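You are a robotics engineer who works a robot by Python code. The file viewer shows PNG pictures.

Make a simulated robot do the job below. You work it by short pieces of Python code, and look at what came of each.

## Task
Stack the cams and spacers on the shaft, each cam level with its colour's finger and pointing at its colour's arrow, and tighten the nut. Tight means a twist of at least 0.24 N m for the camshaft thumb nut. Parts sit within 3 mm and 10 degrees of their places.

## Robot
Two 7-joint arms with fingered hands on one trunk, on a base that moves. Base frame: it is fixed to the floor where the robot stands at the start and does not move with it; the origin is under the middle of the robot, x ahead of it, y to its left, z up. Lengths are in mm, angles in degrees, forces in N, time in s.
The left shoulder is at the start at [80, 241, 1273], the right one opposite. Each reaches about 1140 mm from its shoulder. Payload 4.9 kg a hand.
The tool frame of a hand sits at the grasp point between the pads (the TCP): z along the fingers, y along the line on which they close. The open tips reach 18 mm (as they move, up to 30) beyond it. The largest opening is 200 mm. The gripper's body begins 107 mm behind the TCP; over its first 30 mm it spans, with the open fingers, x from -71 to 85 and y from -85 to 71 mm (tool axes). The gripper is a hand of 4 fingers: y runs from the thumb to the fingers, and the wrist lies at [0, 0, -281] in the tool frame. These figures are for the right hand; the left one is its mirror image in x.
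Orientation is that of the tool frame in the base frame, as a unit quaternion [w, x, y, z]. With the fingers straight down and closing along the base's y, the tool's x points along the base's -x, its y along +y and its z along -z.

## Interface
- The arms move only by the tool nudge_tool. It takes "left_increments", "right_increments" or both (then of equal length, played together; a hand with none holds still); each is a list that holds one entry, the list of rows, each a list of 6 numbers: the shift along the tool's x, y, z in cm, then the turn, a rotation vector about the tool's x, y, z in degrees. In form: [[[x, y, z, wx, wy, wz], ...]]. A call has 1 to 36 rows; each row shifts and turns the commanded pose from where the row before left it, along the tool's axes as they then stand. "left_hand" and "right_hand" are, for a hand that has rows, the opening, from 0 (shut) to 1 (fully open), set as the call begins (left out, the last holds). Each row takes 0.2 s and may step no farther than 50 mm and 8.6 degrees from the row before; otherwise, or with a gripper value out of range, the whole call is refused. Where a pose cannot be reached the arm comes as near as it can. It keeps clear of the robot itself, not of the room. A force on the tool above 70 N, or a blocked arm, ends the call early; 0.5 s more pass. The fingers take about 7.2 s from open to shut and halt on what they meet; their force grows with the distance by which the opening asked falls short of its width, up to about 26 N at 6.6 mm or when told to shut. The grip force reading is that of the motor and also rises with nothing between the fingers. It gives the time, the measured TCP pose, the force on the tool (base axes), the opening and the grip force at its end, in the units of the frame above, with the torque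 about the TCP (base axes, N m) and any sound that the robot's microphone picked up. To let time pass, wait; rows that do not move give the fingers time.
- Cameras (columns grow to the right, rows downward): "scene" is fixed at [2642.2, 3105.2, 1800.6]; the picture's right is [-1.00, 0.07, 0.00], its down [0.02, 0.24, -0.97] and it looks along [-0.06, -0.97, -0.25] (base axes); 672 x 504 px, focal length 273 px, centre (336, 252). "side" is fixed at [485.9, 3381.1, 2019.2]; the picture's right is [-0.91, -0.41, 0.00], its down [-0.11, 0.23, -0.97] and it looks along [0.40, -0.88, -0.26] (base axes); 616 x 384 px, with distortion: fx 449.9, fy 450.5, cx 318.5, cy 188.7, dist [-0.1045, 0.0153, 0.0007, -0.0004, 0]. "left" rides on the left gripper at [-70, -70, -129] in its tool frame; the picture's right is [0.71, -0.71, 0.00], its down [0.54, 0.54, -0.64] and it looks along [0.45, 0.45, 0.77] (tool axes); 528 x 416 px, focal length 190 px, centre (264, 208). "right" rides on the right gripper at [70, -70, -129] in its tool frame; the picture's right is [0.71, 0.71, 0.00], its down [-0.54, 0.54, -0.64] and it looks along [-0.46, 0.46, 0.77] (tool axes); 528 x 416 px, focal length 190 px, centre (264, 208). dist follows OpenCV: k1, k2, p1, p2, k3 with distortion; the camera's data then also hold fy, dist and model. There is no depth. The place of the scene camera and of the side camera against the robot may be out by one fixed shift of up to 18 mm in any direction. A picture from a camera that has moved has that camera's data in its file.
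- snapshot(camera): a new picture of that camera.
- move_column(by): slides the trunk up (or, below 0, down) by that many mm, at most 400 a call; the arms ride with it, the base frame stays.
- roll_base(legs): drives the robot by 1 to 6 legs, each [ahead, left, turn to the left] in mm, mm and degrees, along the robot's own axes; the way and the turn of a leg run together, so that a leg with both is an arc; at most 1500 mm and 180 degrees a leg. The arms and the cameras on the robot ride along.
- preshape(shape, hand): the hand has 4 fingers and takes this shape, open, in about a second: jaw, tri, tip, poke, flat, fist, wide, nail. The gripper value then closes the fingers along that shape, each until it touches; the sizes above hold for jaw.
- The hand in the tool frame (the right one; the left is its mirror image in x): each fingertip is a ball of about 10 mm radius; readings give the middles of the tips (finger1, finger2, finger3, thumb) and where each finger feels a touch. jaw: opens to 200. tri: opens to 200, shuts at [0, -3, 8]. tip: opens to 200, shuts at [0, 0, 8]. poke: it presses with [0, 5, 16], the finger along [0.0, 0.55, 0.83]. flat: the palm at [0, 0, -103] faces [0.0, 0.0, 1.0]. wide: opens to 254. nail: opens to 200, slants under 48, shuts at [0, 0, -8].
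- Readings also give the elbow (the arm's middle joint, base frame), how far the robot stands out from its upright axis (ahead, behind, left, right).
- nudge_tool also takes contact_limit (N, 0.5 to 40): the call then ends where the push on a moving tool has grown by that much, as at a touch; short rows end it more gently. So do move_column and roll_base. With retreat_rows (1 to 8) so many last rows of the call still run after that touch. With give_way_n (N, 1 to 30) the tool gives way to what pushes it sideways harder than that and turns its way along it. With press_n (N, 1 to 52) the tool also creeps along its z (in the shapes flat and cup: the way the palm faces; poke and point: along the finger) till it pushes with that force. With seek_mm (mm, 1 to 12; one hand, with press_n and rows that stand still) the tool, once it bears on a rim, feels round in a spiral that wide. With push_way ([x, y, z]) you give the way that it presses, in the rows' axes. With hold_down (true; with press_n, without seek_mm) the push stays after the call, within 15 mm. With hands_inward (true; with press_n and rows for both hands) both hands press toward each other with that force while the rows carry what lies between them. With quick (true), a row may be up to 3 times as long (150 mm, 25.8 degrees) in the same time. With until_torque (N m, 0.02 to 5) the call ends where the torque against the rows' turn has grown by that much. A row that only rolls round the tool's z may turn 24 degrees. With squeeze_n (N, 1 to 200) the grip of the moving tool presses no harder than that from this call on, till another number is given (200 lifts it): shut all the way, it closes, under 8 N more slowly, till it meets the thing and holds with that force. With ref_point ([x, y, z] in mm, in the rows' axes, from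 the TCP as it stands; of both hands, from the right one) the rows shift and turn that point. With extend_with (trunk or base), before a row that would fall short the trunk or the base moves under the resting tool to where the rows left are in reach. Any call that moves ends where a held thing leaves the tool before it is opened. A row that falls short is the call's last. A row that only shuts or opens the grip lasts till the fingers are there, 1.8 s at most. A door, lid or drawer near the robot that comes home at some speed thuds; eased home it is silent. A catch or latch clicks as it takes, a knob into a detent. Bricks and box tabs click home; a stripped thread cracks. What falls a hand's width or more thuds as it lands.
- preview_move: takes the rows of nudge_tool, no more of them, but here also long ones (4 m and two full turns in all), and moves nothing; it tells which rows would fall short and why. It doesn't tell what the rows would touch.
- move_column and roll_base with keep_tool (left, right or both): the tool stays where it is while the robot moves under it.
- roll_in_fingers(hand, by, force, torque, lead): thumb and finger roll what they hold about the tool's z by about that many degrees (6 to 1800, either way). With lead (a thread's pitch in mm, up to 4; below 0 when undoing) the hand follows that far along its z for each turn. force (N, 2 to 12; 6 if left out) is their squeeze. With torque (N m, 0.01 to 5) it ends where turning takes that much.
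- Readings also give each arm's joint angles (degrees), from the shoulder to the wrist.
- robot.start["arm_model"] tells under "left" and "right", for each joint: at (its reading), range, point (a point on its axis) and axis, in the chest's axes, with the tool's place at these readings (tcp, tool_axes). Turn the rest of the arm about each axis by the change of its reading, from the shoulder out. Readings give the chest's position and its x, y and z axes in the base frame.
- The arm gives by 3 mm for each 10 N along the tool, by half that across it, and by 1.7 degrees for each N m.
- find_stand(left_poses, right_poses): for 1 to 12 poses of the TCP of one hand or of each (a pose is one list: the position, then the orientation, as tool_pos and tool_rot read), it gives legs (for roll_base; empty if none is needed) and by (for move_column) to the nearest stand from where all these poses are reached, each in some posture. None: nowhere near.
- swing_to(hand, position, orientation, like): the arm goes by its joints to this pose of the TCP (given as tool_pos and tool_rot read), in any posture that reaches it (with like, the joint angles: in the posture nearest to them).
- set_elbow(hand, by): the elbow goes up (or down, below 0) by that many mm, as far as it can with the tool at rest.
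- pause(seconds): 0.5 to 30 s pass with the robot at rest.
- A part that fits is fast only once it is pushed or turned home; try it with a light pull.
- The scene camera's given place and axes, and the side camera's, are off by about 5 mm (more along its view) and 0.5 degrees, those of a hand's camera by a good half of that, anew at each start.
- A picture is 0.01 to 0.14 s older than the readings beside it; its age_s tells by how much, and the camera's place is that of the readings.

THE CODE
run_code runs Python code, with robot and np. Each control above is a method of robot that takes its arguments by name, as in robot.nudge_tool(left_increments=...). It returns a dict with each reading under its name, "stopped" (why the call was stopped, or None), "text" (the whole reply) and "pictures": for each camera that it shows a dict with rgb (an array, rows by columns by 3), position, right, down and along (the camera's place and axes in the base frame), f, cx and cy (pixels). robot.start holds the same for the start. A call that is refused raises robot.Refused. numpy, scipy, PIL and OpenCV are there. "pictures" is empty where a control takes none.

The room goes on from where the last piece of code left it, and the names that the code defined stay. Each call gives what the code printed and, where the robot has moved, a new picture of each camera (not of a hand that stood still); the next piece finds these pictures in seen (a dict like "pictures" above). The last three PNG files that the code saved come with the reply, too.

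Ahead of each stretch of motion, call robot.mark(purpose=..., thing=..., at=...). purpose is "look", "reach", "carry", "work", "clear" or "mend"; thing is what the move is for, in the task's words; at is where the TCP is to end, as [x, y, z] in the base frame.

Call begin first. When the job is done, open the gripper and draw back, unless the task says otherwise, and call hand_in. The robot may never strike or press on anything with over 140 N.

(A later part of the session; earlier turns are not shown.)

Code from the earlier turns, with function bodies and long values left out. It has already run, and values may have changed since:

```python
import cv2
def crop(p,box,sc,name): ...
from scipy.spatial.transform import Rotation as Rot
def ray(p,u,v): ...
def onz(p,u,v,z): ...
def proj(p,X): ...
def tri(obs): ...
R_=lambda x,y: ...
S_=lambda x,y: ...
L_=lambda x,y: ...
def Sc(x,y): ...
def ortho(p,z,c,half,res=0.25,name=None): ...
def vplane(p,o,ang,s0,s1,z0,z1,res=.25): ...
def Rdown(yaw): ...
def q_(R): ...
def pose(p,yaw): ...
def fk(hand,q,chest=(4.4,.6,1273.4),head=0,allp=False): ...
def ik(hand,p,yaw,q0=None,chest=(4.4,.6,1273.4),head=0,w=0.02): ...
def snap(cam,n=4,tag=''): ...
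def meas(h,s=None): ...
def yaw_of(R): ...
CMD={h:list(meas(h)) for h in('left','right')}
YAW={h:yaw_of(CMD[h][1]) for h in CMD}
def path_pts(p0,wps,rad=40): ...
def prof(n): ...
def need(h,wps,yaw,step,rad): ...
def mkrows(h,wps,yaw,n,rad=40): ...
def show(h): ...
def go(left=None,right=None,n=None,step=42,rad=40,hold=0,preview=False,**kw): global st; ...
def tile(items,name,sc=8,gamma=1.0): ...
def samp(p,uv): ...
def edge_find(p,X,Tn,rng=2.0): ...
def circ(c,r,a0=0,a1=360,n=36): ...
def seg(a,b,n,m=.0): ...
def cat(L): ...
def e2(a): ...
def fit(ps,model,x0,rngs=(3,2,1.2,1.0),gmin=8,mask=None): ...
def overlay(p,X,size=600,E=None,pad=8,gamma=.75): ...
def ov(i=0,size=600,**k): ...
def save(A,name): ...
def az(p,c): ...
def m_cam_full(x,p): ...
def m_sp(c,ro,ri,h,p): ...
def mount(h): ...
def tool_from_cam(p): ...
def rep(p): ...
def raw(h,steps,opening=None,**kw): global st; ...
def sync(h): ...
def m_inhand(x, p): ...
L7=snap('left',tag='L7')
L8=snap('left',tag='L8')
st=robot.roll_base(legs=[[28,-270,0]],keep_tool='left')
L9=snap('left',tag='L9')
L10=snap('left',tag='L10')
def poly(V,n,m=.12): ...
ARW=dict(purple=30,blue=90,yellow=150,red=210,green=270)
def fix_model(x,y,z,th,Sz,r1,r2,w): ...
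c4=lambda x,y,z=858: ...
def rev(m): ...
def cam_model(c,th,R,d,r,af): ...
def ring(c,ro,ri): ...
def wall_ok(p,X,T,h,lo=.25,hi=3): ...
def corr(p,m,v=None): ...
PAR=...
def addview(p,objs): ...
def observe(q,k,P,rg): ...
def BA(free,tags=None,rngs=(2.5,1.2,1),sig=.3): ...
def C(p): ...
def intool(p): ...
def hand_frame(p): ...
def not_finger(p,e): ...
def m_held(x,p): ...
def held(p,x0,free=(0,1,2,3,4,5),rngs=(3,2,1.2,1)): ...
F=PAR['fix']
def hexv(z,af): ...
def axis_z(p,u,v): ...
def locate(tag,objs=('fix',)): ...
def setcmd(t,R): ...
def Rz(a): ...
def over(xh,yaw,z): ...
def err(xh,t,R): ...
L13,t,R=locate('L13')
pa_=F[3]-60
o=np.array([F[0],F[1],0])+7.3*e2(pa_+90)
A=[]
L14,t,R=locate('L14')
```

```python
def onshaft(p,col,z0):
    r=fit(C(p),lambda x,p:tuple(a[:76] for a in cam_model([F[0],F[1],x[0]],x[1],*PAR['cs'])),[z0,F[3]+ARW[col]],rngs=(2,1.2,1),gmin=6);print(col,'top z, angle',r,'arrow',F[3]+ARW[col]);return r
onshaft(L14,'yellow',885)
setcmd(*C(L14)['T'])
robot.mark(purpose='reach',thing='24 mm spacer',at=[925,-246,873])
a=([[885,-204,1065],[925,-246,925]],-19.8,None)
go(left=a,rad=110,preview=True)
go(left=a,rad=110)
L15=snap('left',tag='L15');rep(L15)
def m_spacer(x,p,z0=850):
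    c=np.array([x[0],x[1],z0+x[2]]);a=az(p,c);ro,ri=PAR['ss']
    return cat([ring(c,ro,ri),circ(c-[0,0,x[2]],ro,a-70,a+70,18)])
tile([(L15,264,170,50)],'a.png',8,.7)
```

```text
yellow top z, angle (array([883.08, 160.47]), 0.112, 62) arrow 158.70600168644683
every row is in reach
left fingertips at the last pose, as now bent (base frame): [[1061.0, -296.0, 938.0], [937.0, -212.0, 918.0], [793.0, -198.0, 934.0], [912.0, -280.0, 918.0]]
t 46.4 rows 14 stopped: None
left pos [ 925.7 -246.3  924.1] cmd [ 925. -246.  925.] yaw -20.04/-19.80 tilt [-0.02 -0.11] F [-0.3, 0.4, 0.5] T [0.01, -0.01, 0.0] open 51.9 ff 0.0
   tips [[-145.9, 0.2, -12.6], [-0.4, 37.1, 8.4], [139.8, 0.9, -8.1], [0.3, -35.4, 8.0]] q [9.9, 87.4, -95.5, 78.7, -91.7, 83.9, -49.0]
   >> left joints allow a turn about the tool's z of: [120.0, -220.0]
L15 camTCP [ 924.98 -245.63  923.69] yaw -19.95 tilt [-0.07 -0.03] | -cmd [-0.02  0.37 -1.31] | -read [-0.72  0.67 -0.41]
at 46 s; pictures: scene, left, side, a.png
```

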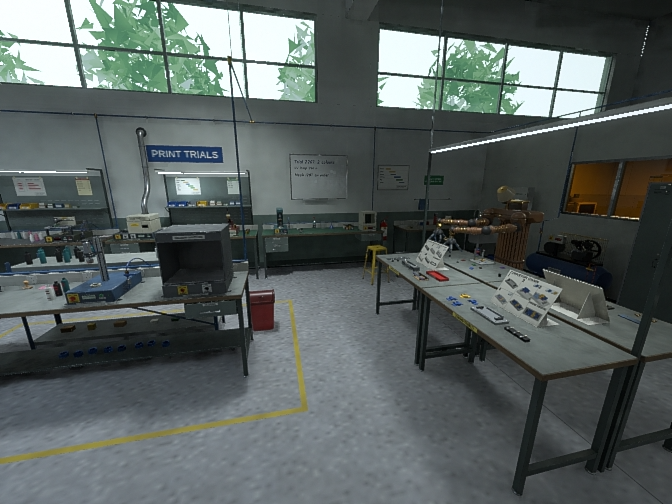

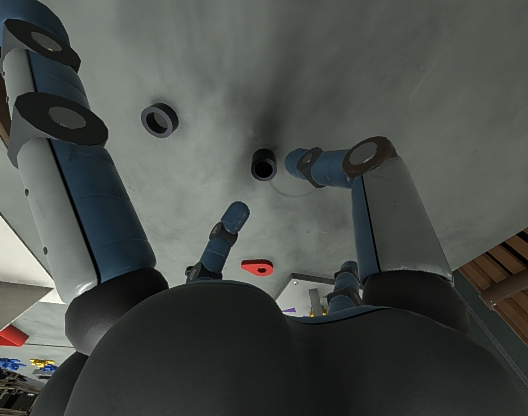

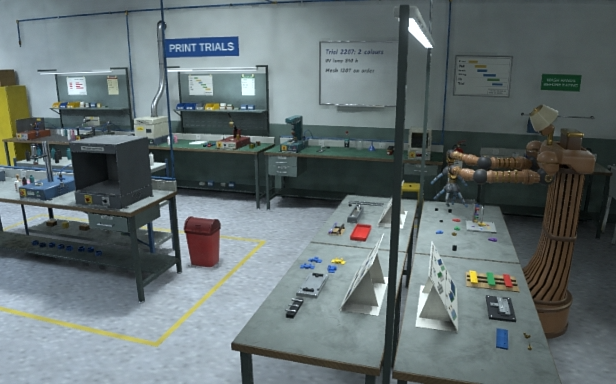

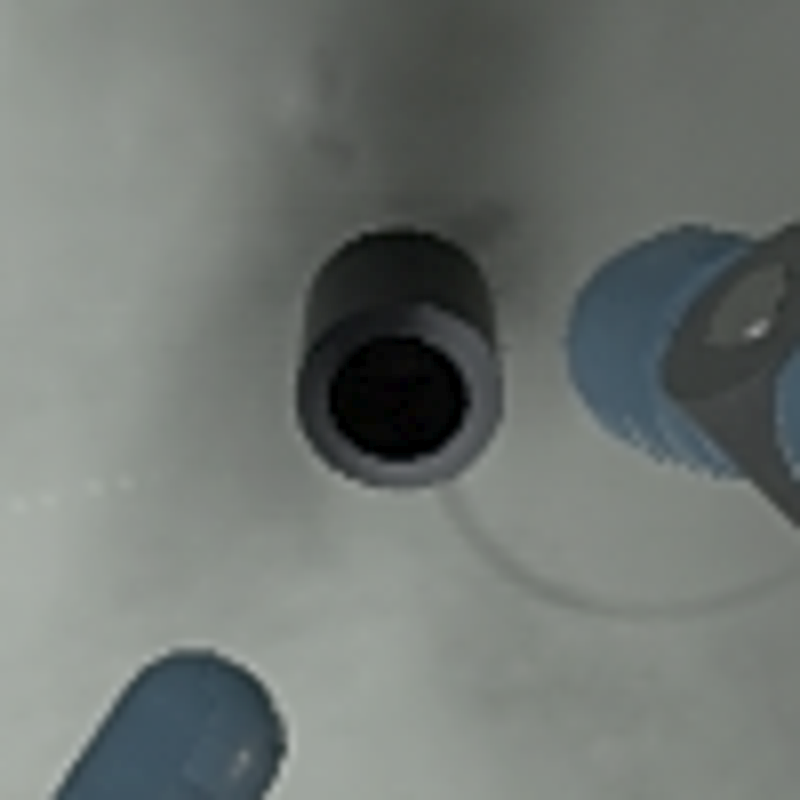

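```python
q=C(L15)
rA=fit(q,m_spacer,[*onz(q,264,169.7,874)[:2],24],rngs=(2,1.2,1),gmin=3);print('A',rA);A=[ov(size=450)]
rB=fit(q,m_spacer,[*onz(q,156,122,867)[:2],17],rngs=(3,2,1.2,1),gmin=3);print('B',rB);A.append(ov(size=450))
PAR['spA']=rA[0];PAR['spB']=rB[0]
assert 21<rA[0][2]<27 and np.hypot(*(rA[0][:2]-[925,-246]))<8
setcmd(*q['T'])
go(left=([[*rA[0][:2],900],[*rA[0][:2],875]],-19.8,None),step=14,rad=15)
L16=snap('left',tag='L16');rep(L16)
def held_sp(p,x0,h,free=(0,1,2),rngs=(3,2,1.2,1),dims=None):
    x0=np.array(x0,float);free=list(free);ro,ri=dims if dims is not None else PAR['ss']
    def mm(y,p):
        x=x0.copy();x[free]=y;X,T=cat([ring([0,0,0],ro,ri),circ([0,0,-h],ro,-45-65,-45+65,18)])
        R=Rot.from_rotvec(np.radians([x[5],x[4],0]));return R.apply(X)+x[:3],R.apply(T)
    y,e,n=fit(hand_frame(p),mm,x0[free],rngs=rngs,gmin=3,mask=not_finger);x=x0.copy();x[free]=y;print(p['tag'],'held',x,e,n);return x
x=held_sp(L16,[0,0,850+rA[0][2]-875,0,0,0],rA[0][2]);x=held_sp(L16,[0,0,850+rA[0][2]-875,0,0,0],rA[0][2],free=(0,1));A.append(ov(size=450));save(A,'a.png')
```

```text
A (array([ 925.49, -243.99,   24.02]), 0.19, 75)
B (array([1035.95, -242.89,   17.22]), 0.19, 77)
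t 48.0 rows 6 stopped: None
left pos [ 926.5 -244.2  877.4] cmd [ 925.49 -243.99  875.  ] yaw -20.04/-19.80 tilt [-0.02 -0.11] F [0.3, 0.0, 0.1] T [0.01, -0.01, -0.02] open 51.9 ff 0.1
   tips [[-145.9, 0.2, -12.6], [-0.4, 37.1, 8.4], [139.8, 0.9, -8.1], [0.3, -35.4, 8.0]] q [9.6, 84.4, -97.8, 77.3, -93.9, 81.0, -49.6]
   >> left joints allow a turn about the tool's z of: [120.0, -220.0]
L16 camTCP [ 925.12 -243.71  877.23] yaw -19.93 tilt [-0.08 -0.02] | -cmd [-0.37  0.29  2.23] | -read [-1.38  0.49 -0.17]
L16 held [ 2.09 -1.4  -1.56  0.    0.    0.  ] 0.12 64
L16 held [ 2.34 -1.66 -0.98  0.    0.    0.  ] 0.19 63
at 48 s; pictures: scene, left, side, a.png
```

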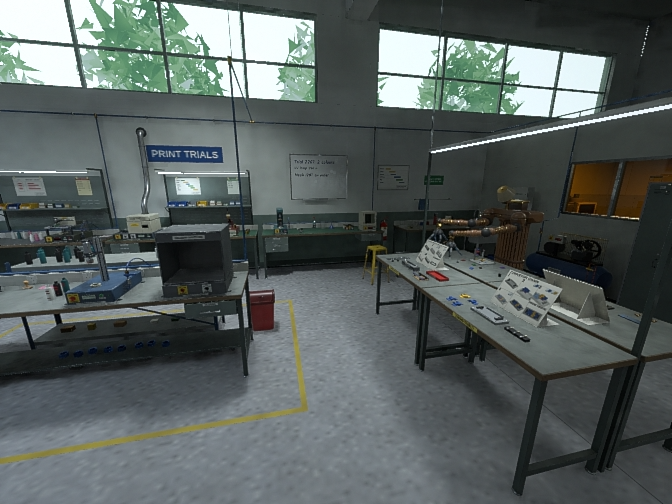

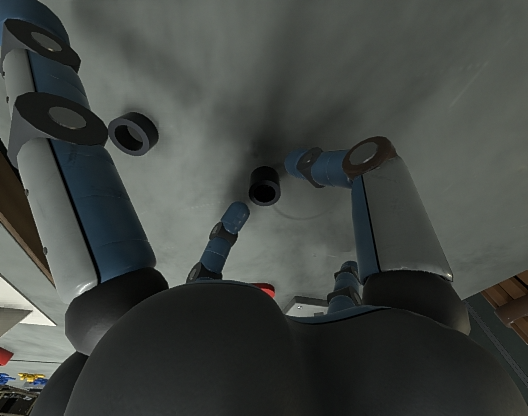

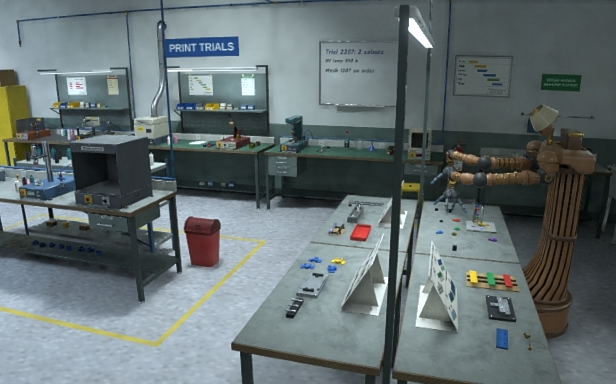

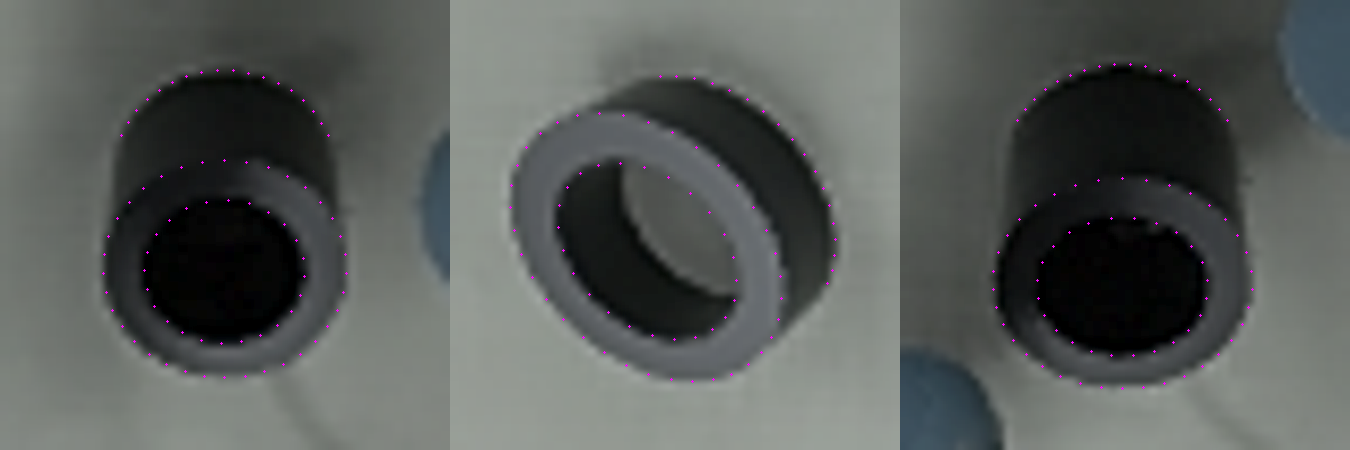

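```python
PAR['ss']=np.array([14,9.3])
x=held_sp(L16,[1.5,-1,-3,0,0,0],24)
d=Rz(YAW['left']).apply([1.3,-.8,-1.5])
raw('left',[list(d)]+[[0,0,0]]*5,opening=16,squeeze_n=10)
L17=snap('left',tag='L17');rep(L17);x=held_sp(L17,[0,0,-1.5,0,0,0],24);A=[ov(size=450,pad=15)]
assert 21<st['left_opening']<30 and st['left_finger_force']>5
robot.mark(purpose='carry',thing='24 mm spacer',at=[657,35,928])
p0=CMD['left'][0]
go(left=([[p0[0],p0[1],1068],over(x,-19.8,1068)+[14,-14,0],over(x,-19.8,1054)],-19.8,None),rad=110)
L18,t,R=locate('L18');x=held_sp(L18,x,24);print('err',err(x,t,R));x2=held_sp(L18,x,24,free=(0,1,2,4,5));A.append(ov(size=450,pad=15));save(A,'a.png')
```

```text
L16 held [ 1.32 -0.65 -3.08  0.    0.    0.  ] 0.108 64
t 49.7 stopped: None
left pos [ 925.8 -245.4  874.2] cmd [ 926.44 -245.19  873.5 ] yaw -20.04/-19.80 tilt [-0.02 -0.11] F [-0.7, -0.4, -0.6] T [0.02, -0.02, 0.03] open 24.4 ff 10.1
   tips [[-121.2, -0.4, 4.5], [-0.8, 20.9, 7.1], [125.8, -0.1, 1.1], [0.0, -19.0, 6.3]] q [9.4, 84.3, -97.9, 77.0, -94.0, 80.8, -49.6]
   >> left_mean force: [0.02, -0.05, -0.03]
   >> left_touch: [-, [-0.2, 13.6, 7.0], -, [-0.1, -12.6, 6.2]]
   >> right_mean force: [-0.05, 0.1, -0.03]
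   >> left joints allow a turn about the tool's z of: [120.0, -220.0]
L17 camTCP [ 925.72 -245.4   875.24] yaw -20.01 tilt [-0.1  -0.08] | -cmd [-0.73 -0.21  1.74] | -read [-0.08  0.    1.04]
L17 held [ 0.6  -0.55 -1.36  0.    0.    0.  ] 0.121 42
t 53.9 rows 16 stopped: None
left pos [ 656.4   36.4 1057.2] cmd [ 656.29   36.12 1054.  ] yaw -20.04/-19.80 tilt [-0.04 -0.23] F [-0.2, 0.1, -0.5] T [0.01, -0.03, -0.01] open 24.4 ff 9.8
   tips [[-116.1, -0.1, 5.6], [-0.8, 20.9, 7.1], [116.4, 0.4, 5.3], [0.0, -19.0, 6.3]] q [60.7, 94.9, -82.7, 134.3, -81.5, 91.7, -43.9]
   >> left_touch: [-, [-0.1, 13.4, 6.5], -, [0.3, -12.6, 7.0]]
   >> left joints allow a turn about the tool's z of: [130.0, -220.0]
vL18 [-0.12  0.35 -0.79  0.03 -0.    0.05] +- [0.25 0.24 0.2  0.07 0.07 0.04]
med 0.1015692840785113 167
L18 TCP [ 655.46   36.02 1056.83] yaw -19.94 tilt [-0.04 -0.11]
L18 held [ 0.78 -0.54 -1.42  0.    0.    0.  ] 0.209 47
err [  -0.66   -0.16 1055.42]
L18 held [ 0.76 -0.5  -1.53  0.    0.51  0.21] 0.17 47
at 54 s; pictures: scene, left, side, a.png
```

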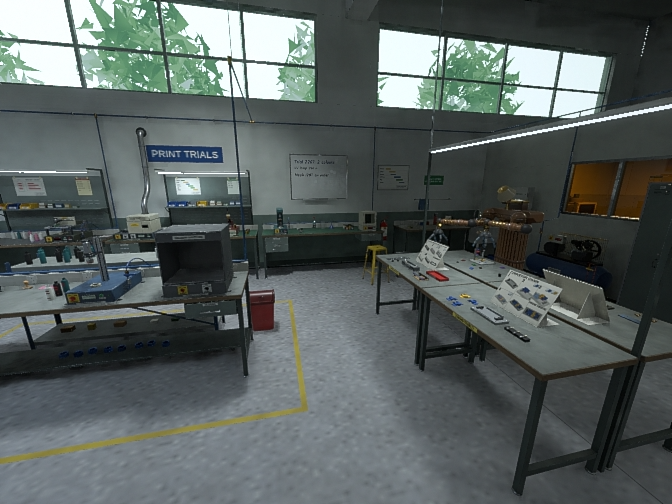

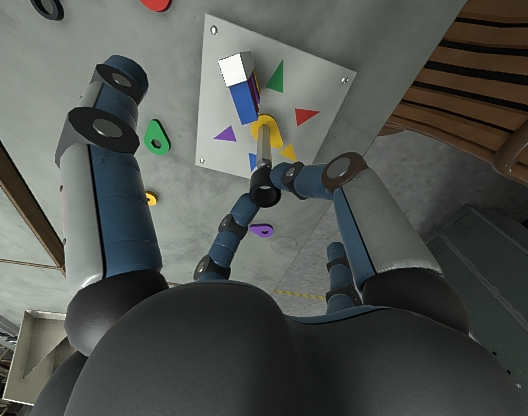

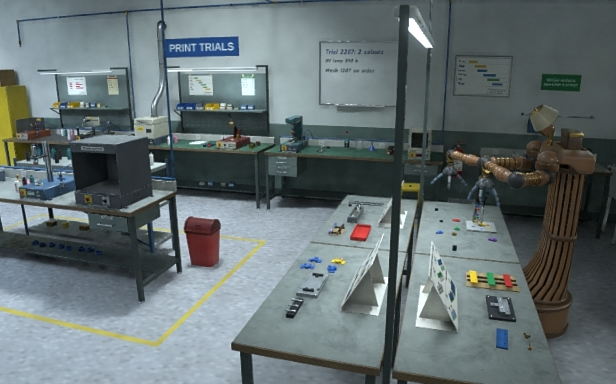

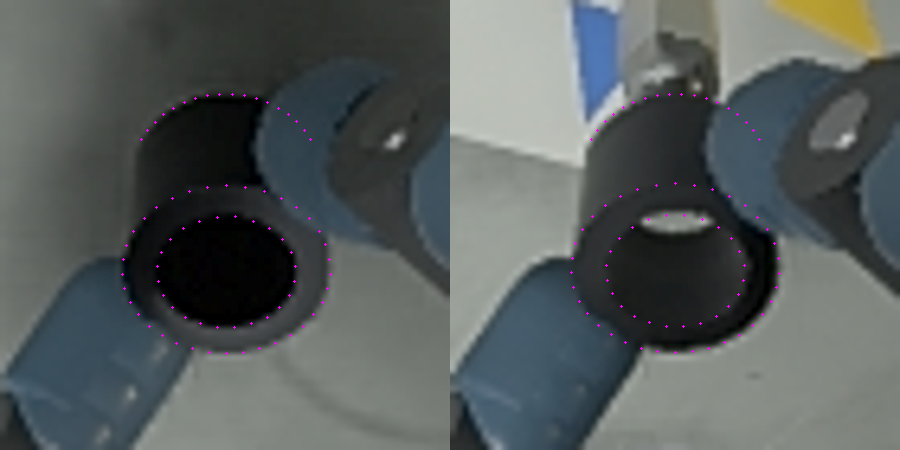

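```python
def down_rows(z0,z1,bottom_off,dxy=(0,0),dyaw=0):
    rows=[];z=z0
    while z>z1+.05:
        b=z+bottom_off;s=2.8 if 987<b<1005 else 4.9
        if z-z1<5: s=min(3,z-z1)
        if not rows: s=3
        rows.append([0,0,-s,0]);z-=s
    for i in (0,1): rows[i][0]=dxy[0]/2;rows[i][1]=dxy[1]/2;rows[i][3]=dyaw/2
    return rows
raw('left',down_rows(t[2],927,-25.4,(.5,.7)),contact_limit=6)
L19,t,R=locate('L19')
crop(L19,(80,0,450,330),3,'a.png')
```

```text
t 60.5 stopped: None
left pos [655.7  36.4 926.5] cmd [656.79  36.82 924.17] yaw -20.04/-19.80 tilt [-0.04 -0.23] F [0.5, 0.4, -0.5] T [0.0, 0.01, 0.03] open 23.5 ff 9.9
   tips [[-116.1, -0.1, 5.6], [-0.5, 19.8, 8.4], [116.4, 0.4, 5.3], [0.0, -19.0, 6.3]] q [60.6, 86.5, -98.7, 134.1, -98.8, 86.0, -43.9]
   >> left_touch: [-, [0.1, 12.5, 6.8], -, [-0.5, -12.6, 7.1]]
   >> left joints allow a turn about the tool's z of: [130.0, -220.0]
vL19 [-0.14  0.1   0.69  0.03 -0.03  0.13] +- [0.11 0.09 0.14 0.06 0.07 0.04]
med 0.2111433524222976 118
L19 TCP [655.24  36.95 927.03] yaw -19.91 tilt [-0.1  -0.13]
at 61 s; pictures: scene, left, side, a.png
```

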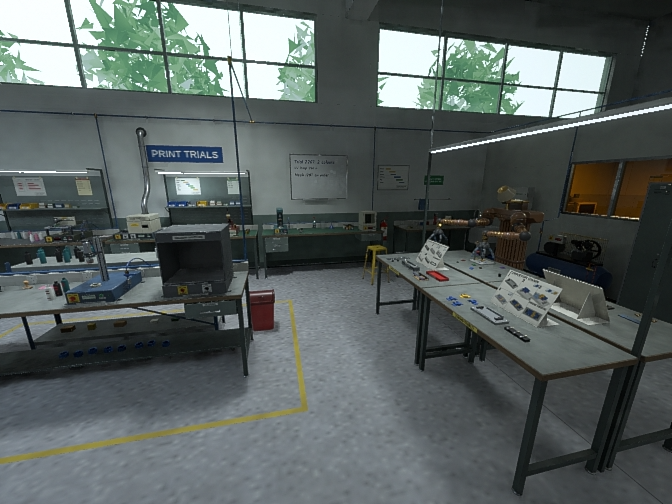

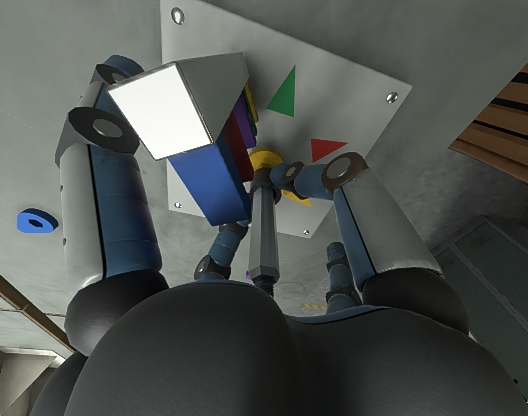

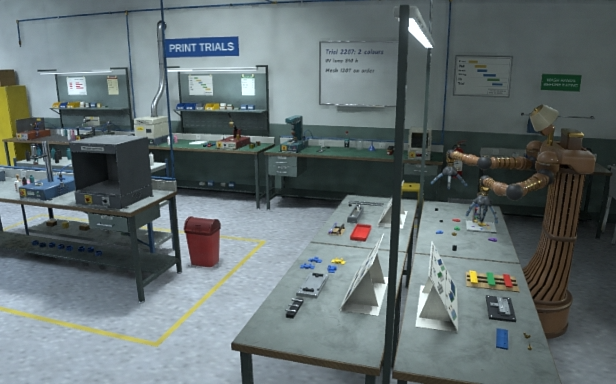

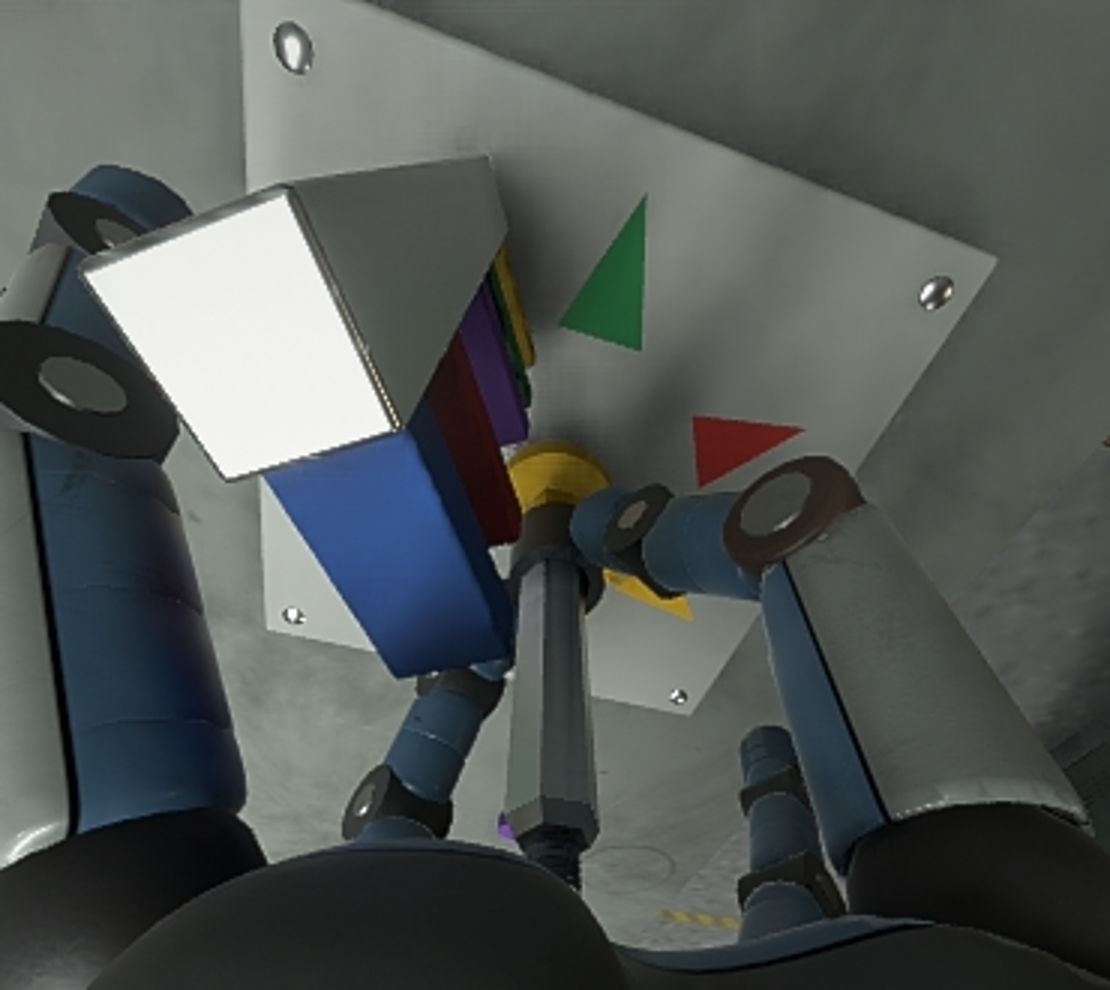

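```python
q=C(L19)
print('post',[tri([(C(L10),120+a/4,b/4),(C(L13),80+c/3,d/3),(q,80+e/3,f/3)])[0] for a,b,c,d,e,f in [(436,252,176,318,79,267),(520,222,374,253,290,184),(541,322,460,466,402,430),(470,350,295,510,226,482)]])
print('post foot',[Rz(-pa_).apply(onz(q,80+a/3,b/3,F[2])-[F[0],F[1],0]) for a,b in [(488,155),(506,232)]])
hf=hand_frame(L17)
def link(u0,v0,u1,v1,ax):
    o,a=ray(hf,u0,v0);o,b=ray(hf,u1,v1);m=(a+b)/np.linalg.norm(a+b);t=-o[ax]/m[ax];return o+t*m,t*np.sin(np.arccos(a@b)/2)
for s in [(62,165,141,165),(68,220,152,212),(80,275,162,262)]: print('side',link(*s,1))
for s in [(337,205,378,190),(352,250,402,235),(364,280,425,275)]: print('thumb',link(*s,0))
o,d=ray(hf,342,167);print('thumb knuckle',o+d*(13-o[0])/d[0]);o,d=ray(hf,291,173);print('thumb last joint',o+d*(11-o[0])/d[0])
o,d=ray(hf,102,128);print('side knuckle',o+d*(-13-o[1])/d[1])
hf=hand_frame(L10)
o,d=ray(hf,353,160);print('thumb knuckle (cam)',o+d*(13-o[0])/d[0]);o,d=ray(hf,298,166);print('thumb last joint',o+d*(11-o[0])/d[0])
hf=hand_frame(L14)
o,d=ray(hf,363,153);print('thumb knuckle (52)',o+d*(13-o[0])/d[0]);o,d=ray(hf,309,159);print('thumb last joint',o+d*(11-o[0])/d[0])
```

```text
post [array([ 726.06,  -31.65, 1010.15]), array([ 712.58,  -43.13, 1011.43]), array([ 701.86,  -29.72, 1010.22]), array([ 714.35,  -19.06, 1011.42])]
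post foot [array([ 95.74,  -5.62, 864.19]), array([ 78.53,  -5.39, 864.19])]
side (array([89.9 ,  0.  , 62.97]), np.float64(11.915926055298776))
side (array([75.91,  0.  , 81.76]), np.float64(11.49066770573483))
side (array([63.94,  0.  , 97.26]), np.float64(10.394522776294755))
thumb (array([  0.  , -61.73,  58.21]), np.float64(9.4291951051571))
thumb (array([  0.  , -59.22,  84.3 ]), np.float64(8.909882801321253))
thumb (array([  0.  , -58.43,  98.34]), np.float64(8.534434475046094))
thumb knuckle [ 13.   -64.77  48.69]
thumb last joint [ 11.   -35.79  16.17]
side knuckle [ 96.02 -13.    61.01]
thumb knuckle (cam) [ 13.   -70.3   49.26]
thumb last joint [ 11.   -42.15  14.64]
thumb knuckle (52) [ 13.   -75.18  49.34]
thumb last joint [ 11.   -50.82  16.79]
at 61 s; pictures: none, as the robot has not moved
```

```python
def mkrows(h,wps,yaw,n,rad=40):
    p,R=CMD[h];P=path_pts(p,wps,rad);s=np.r_[0,np.cumsum(np.linalg.norm(np.diff(P,axis=0),axis=1))]+np.arange(len(P))*1e-9
    sa,sb=TURN[0],s[-1]-TURN[1];ss=np.linspace(0,s[-1],600);w=np.clip((ss-sa)/max(sb-sa,1e-9),0,1);w=.5*w+.5*w*w*(3-2*w)
    cost=np.r_[0,np.cumsum(np.hypot(np.diff(ss)/STEP[0],np.diff(w)*abs(yaw-YAW[h])/8.2))]+np.arange(600)*1e-12
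    if n is None:
        for n in range(1,37):
            if cost[-1]*np.diff(np.r_[0,prof(n)]).max()<=1: return n
        raise Exception('too long')
    tilt=(R*Rdown(YAW[h]).inv()).as_rotvec();rows=[]
    for c in prof(n):
        sv=np.interp(c*cost[-1],cost,ss);u=np.interp(c*cost[-1],cost,w)
        pn=np.array([np.interp(sv,s,P[:,k]) for k in range(3)])
        Rn=Rot.from_rotvec(tilt*(1-u))*Rdown(YAW[h]+u*(yaw-YAW[h]))
        rows.append([float(a) for a in np.r_[R.inv().apply(pn-p)/10,np.degrees((R.inv()*Rn).as_rotvec())]]);p,R=pn,Rn
    return rows,p,R
TURN=[0,0];STEP=[42]
def need(h,wps,yaw,step,rad):
    STEP[0]=step;return mkrows(h,wps,yaw,None,rad)
def mv(wps,yaw=None,opening=None,turn=(0,0),**k):
    TURN[:]=turn
    try: go(left=(wps,yaw,opening),**k)
    finally: TURN[:]=[0,0]
    if not k.get('preview'): assert 'out of reach' not in st['text'],'short'
robot.mark(purpose='clear',thing='24 mm spacer',at=[657,36,1060])
raw('left',[[0,0,0]]*3,opening=42)
robot.mark(purpose='reach',thing='green cam',at=[815,144,869])
p0=CMD['left'][0];g=PAR['green']
mv([[p0[0],p0[1],1075],[g[0],g[1],1075],[g[0],g[1],900]],-74.6,60,turn=(120,90),rad=45)
L20=snap('left',tag='L20');rep(L20)
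t,R=C(L20)['T'];x=held(L20,[0,0,860-t[2],-4,0,0],free=(0,1,3));x2=held(L20,x,free=(0,1,2,3));save([ov(pad=15)],'a.png')
```

```text
t 62.3 stopped: None
left pos [655.7  36.4 926.7] cmd [656.79  36.82 924.17] yaw -20.04/-19.80 tilt [-0.04 -0.23] F [-0.2, -0.1, 0.6] T [0.03, 0.0, 0.01] open 42.6 ff 0.0
   tips [[-145.9, 0.1, -13.1], [-0.3, 30.7, 8.9], [145.2, -0.2, -13.1], [-0.3, -30.6, 8.6]] q [60.6, 86.5, -98.7, 134.1, -98.7, 86.0, -43.9]
   >> left_mean force: [-0.12, -0.01, -0.19]
   >> right_mean force: [0.03, 0.09, -0.21]
   >> left joints allow a turn about the tool's z of: [130.0, -220.0]
t 66.3 rows 17 stopped: None
left pos [815.3 143.4 902.3] cmd [814.81 144.13 900.  ] yaw -74.56/-74.60 tilt [-0.05 -0.25] F [0.4, 1.1, 0.5] T [0.0, -0.01, 0.01] open 61.3 ff 0.0
   tips [[-145.9, 0.1, -13.1], [0.8, 40.0, 7.9], [145.9, 0.2, -12.9], [0.1, -40.4, 8.4]] q [57.1, 82.5, -95.2, 105.1, -98.7, 86.8, -124.0]
   >> left joints allow a turn about the tool's z of: [40.0, -300.0]
L20 camTCP [813.86 143.91 900.58] yaw -74.58 tilt [-0.02 -0.27] | -cmd [-0.96 -0.22  0.58] | -read [-1.44  0.51 -1.72]
L20 held [ -0.33  -0.31 -40.58  -3.59   0.     0.  ] 0.102 117
L20 held [ -0.48  -0.17 -40.98  -3.6    0.     0.  ] 0.104 118
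at 66 s; pictures: scene, left, side, a.png
```

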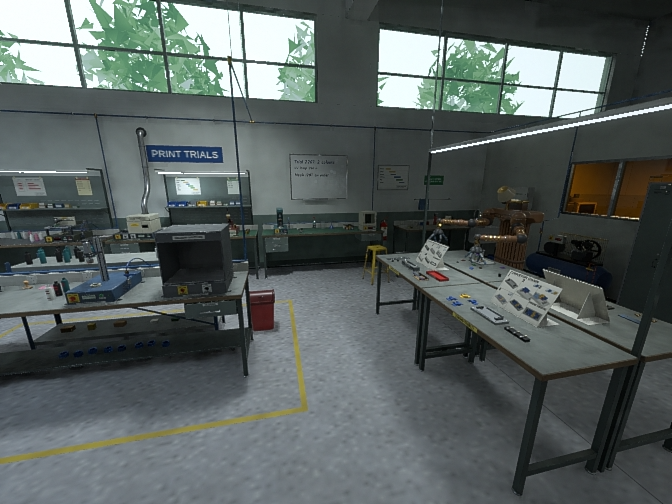

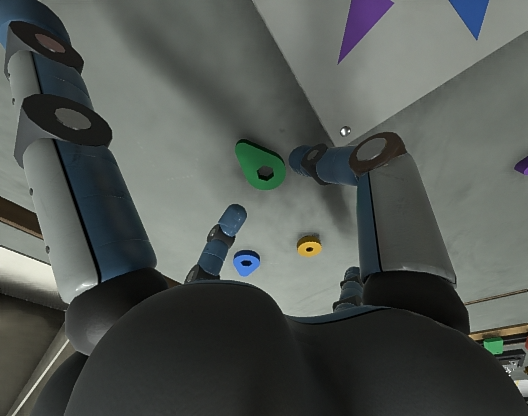

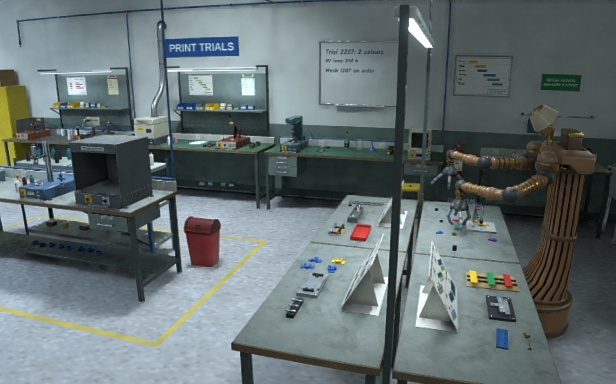

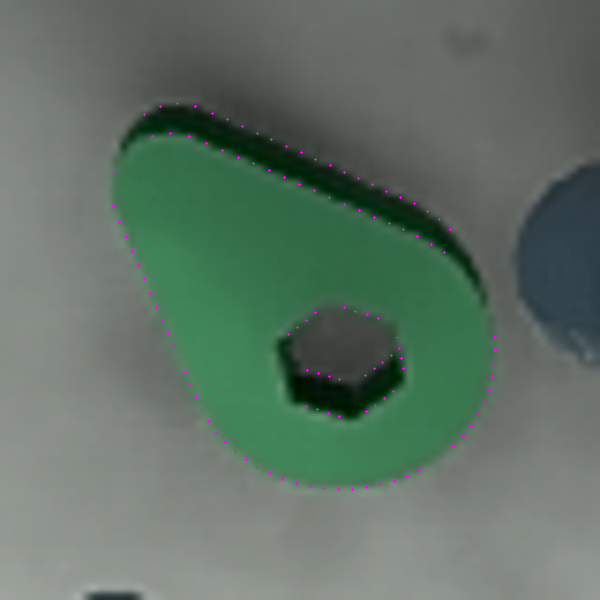

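```python
def descend(x,ztop,dyaw=0,opening=None,aim=(0,0)):
    D=ztop-x[2];d=Rz(YAW['left']).apply([x[0]-aim[0],x[1]-aim[1],0]);tail=[2.5,1.5,1.0];n=int(np.ceil((D-8)/4.8))
    zs=[3]+[(D-8)/n]*n+tail;rows=[[0,0,-z,0] for z in zs]
    for i in range(3): rows[i][0]=d[0]/3;rows[i][1]=d[1]/3;rows[i][3]=dyaw/3
    raw('left',rows,opening=opening,contact_limit=3)
descend((x+x2)/2,-8.9,opening=54)
raw('left',[[0,0,0]]*5,opening=28,squeeze_n=10)
L21=snap('left',tag='L21');rep(L21);x=held(L21,[0,0,-9,-3.6,0,0]);save([ov(pad=15)],'a.png')
```

```text
t 68.4 stopped: None
left pos [813.6 144.3 869.8] cmd [814.48 144.46 868.12] yaw -74.56/-74.60 tilt [-0.05 -0.25] F [0.1, -0.3, 0.2] T [-0.01, -0.01, -0.01] open 54.0 ff 0.0
   tips [[-146.8, -0.3, -14.1], [0.0, 37.1, 7.7], [142.4, 0.2, -9.7], [0.5, -36.1, 7.6]] q [57.0, 80.7, -97.7, 104.1, -101.0, 84.7, -124.4]
   >> left joints allow a turn about the tool's z of: [50.0, -310.0]
t 70.3 stopped: None
left pos [813.6 144.4 869.9] cmd [814.48 144.46 868.12] yaw -74.56/-74.60 tilt [-0.05 -0.25] F [-0.2, 0.2, 0.1] T [-0.02, -0.04, 0.0] open 39.5 ff 10.1
   tips [[-117.4, -0.9, 6.3], [-0.6, 26.6, 8.2], [123.5, 0.2, 3.2], [-0.8, -28.3, 7.9]] q [57.0, 80.7, -97.7, 104.1, -101.0, 84.7, -124.4]
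   >> left_mean force: [0.08, 0.04, 0.12]
   >> left_touch: [-, [0.1, 20.4, 7.2], -, [1.5, -21.3, 9.7]]
   >> right_mean force: [-0.21, -0.13, 0.15]
   >> left joints allow a turn about the tool's z of: [50.0, -310.0]
L21 camTCP [813.58 144.34 870.2 ] yaw -74.43 tilt [-0.   -0.13] | -cmd [-0.89 -0.12  2.08] | -read [-0.02 -0.06  0.3 ]
L21 held [ 0.22 -2.12 -8.82 -3.71  0.76  2.64] 0.104 105
at 70 s; pictures: scene, left, side, a.png
```

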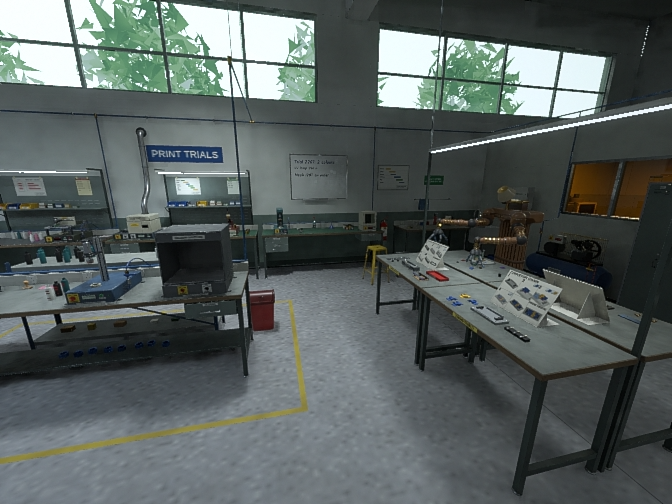

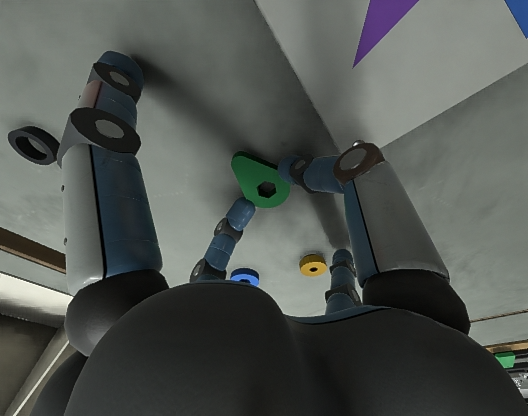

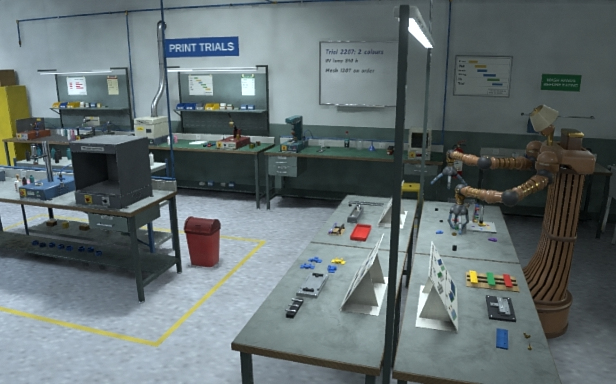

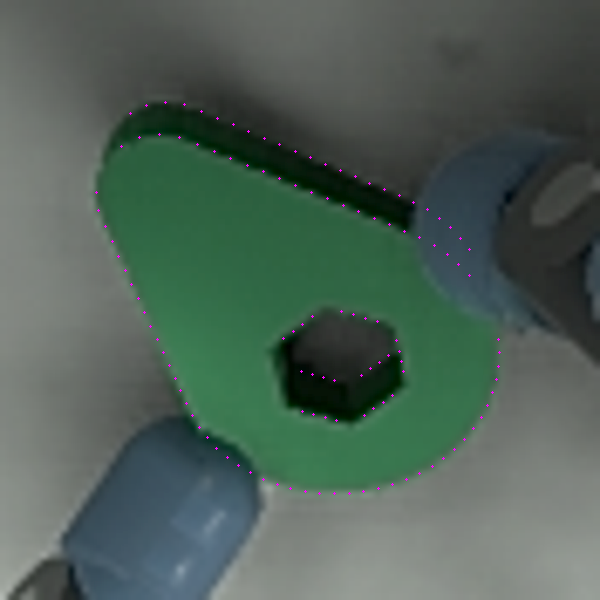

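```python
robot.mark(purpose='carry',thing='green cam',at=[658,36,929])
p0=CMD['left'][0];yw=F[3]+270-360-x[3]
mv([[p0[0],p0[1],1066],over(x,yw,1066),over(x,yw,1040)],yw,turn=(60,20),rad=60,step=36)
L22,t,R=locate('L22');x=held(L22,x);print('err',err(x,t,R),'nose',yaw_of(R)+x[3],F[3]-90);save([ov(pad=25)],'a.png')
```

```text
t 73.5 rows 14 stopped: None
left pos [ 658.9   36.4 1042.1] cmd [ 658.69   36.07 1040.  ] yaw -77.50/-77.58 tilt [-0.23 -0.11] F [0.3, 1.2, -0.6] T [-0.01, 0.02, 0.02] open 39.7 ff 9.9
   tips [[-114.7, -0.1, 6.6], [-0.6, 26.6, 8.2], [116.0, 0.1, 5.2], [0.1, -27.9, 7.1]] q [60.2, 91.1, -83.0, 134.1, -84.3, 94.2, -101.2]
   >> left_touch: [-, [0.4, 20.2, 8.6], -, [-0.7, -20.8, 10.2]]
   >> left joints allow a turn about the tool's z of: [70.0, -280.0]
vL22 [-0.07 -1.29  1.48 -0.02 -0.01  0.06] +- [0.24 0.23 0.21 0.07 0.07 0.04]
med 0.10469038420565854 137
L22 TCP [ 658.93   35.77 1042.9 ] yaw -77.40 tilt [-0.12 -0.06]
L22 held [-0.11 -1.53 -9.65 -3.03  1.74  2.58] 0.109 105
err [   0.72    0.13 1033.26] nose -80.43253034957618 -81.29399831355319
at 74 s; pictures: scene, left, side, a.png
```

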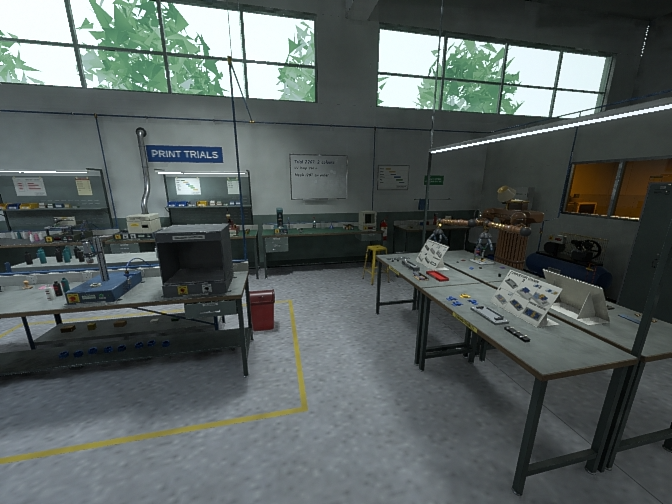

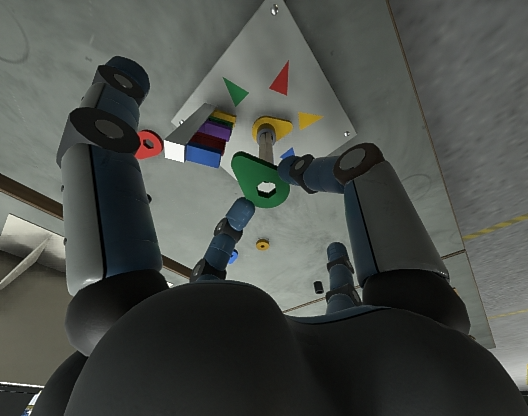

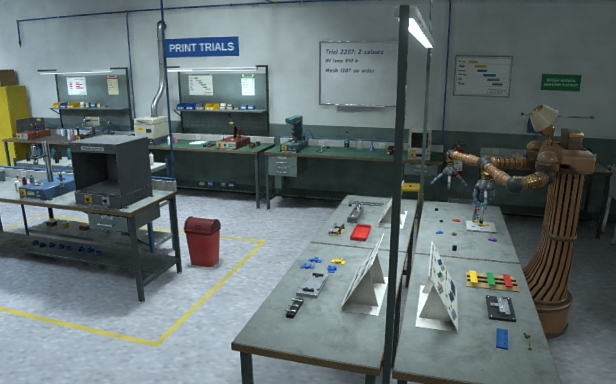

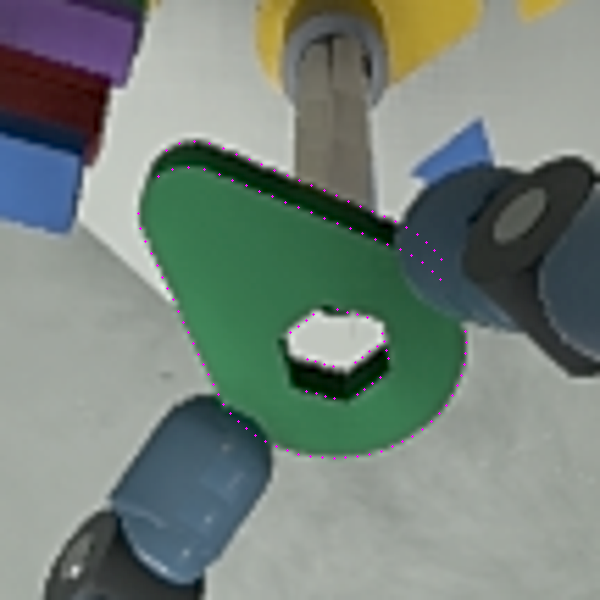

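```python
raw('left',down_rows(t[2],928,x[2]-10,(-.5,-.2),-.8),contact_limit=6)
L23,t,R=locate('L23')
crop(L23,(80,0,450,330),3,'a.png')
```

```text
t 79.3 stopped: None
left pos [657.7  35.4 928. ] cmd [658.19  35.87 925.1 ] yaw -78.23/-78.38 tilt [-0.09  0.07] F [-0.1, -0.6, 0.2] T [0.02, 0.01, 0.0] open 39.1 ff 9.7
   tips [[-114.7, -0.1, 6.6], [0.2, 27.8, 7.9], [114.3, -0.7, 5.8], [0.1, -27.9, 7.1]] q [60.7, 83.9, -97.2, 133.9, -99.5, 89.1, -102.6]
   >> left_touch: [-, [-1.3, 21.1, 8.5], -, [0.4, -20.8, 8.3]]
   >> left joints allow a turn about the tool's z of: [70.0, -280.0]
vL23 [ 1.05 -0.12 -0.49  0.03 -0.05  0.07] +- [0.09 0.09 0.11 0.06 0.06 0.03]
med 0.11007717661734304 144
L23 TCP [658.06  35.91 927.91] yaw -78.21 tilt [-0.02  0.01]
at 79 s; pictures: scene, left, side, a.png
```

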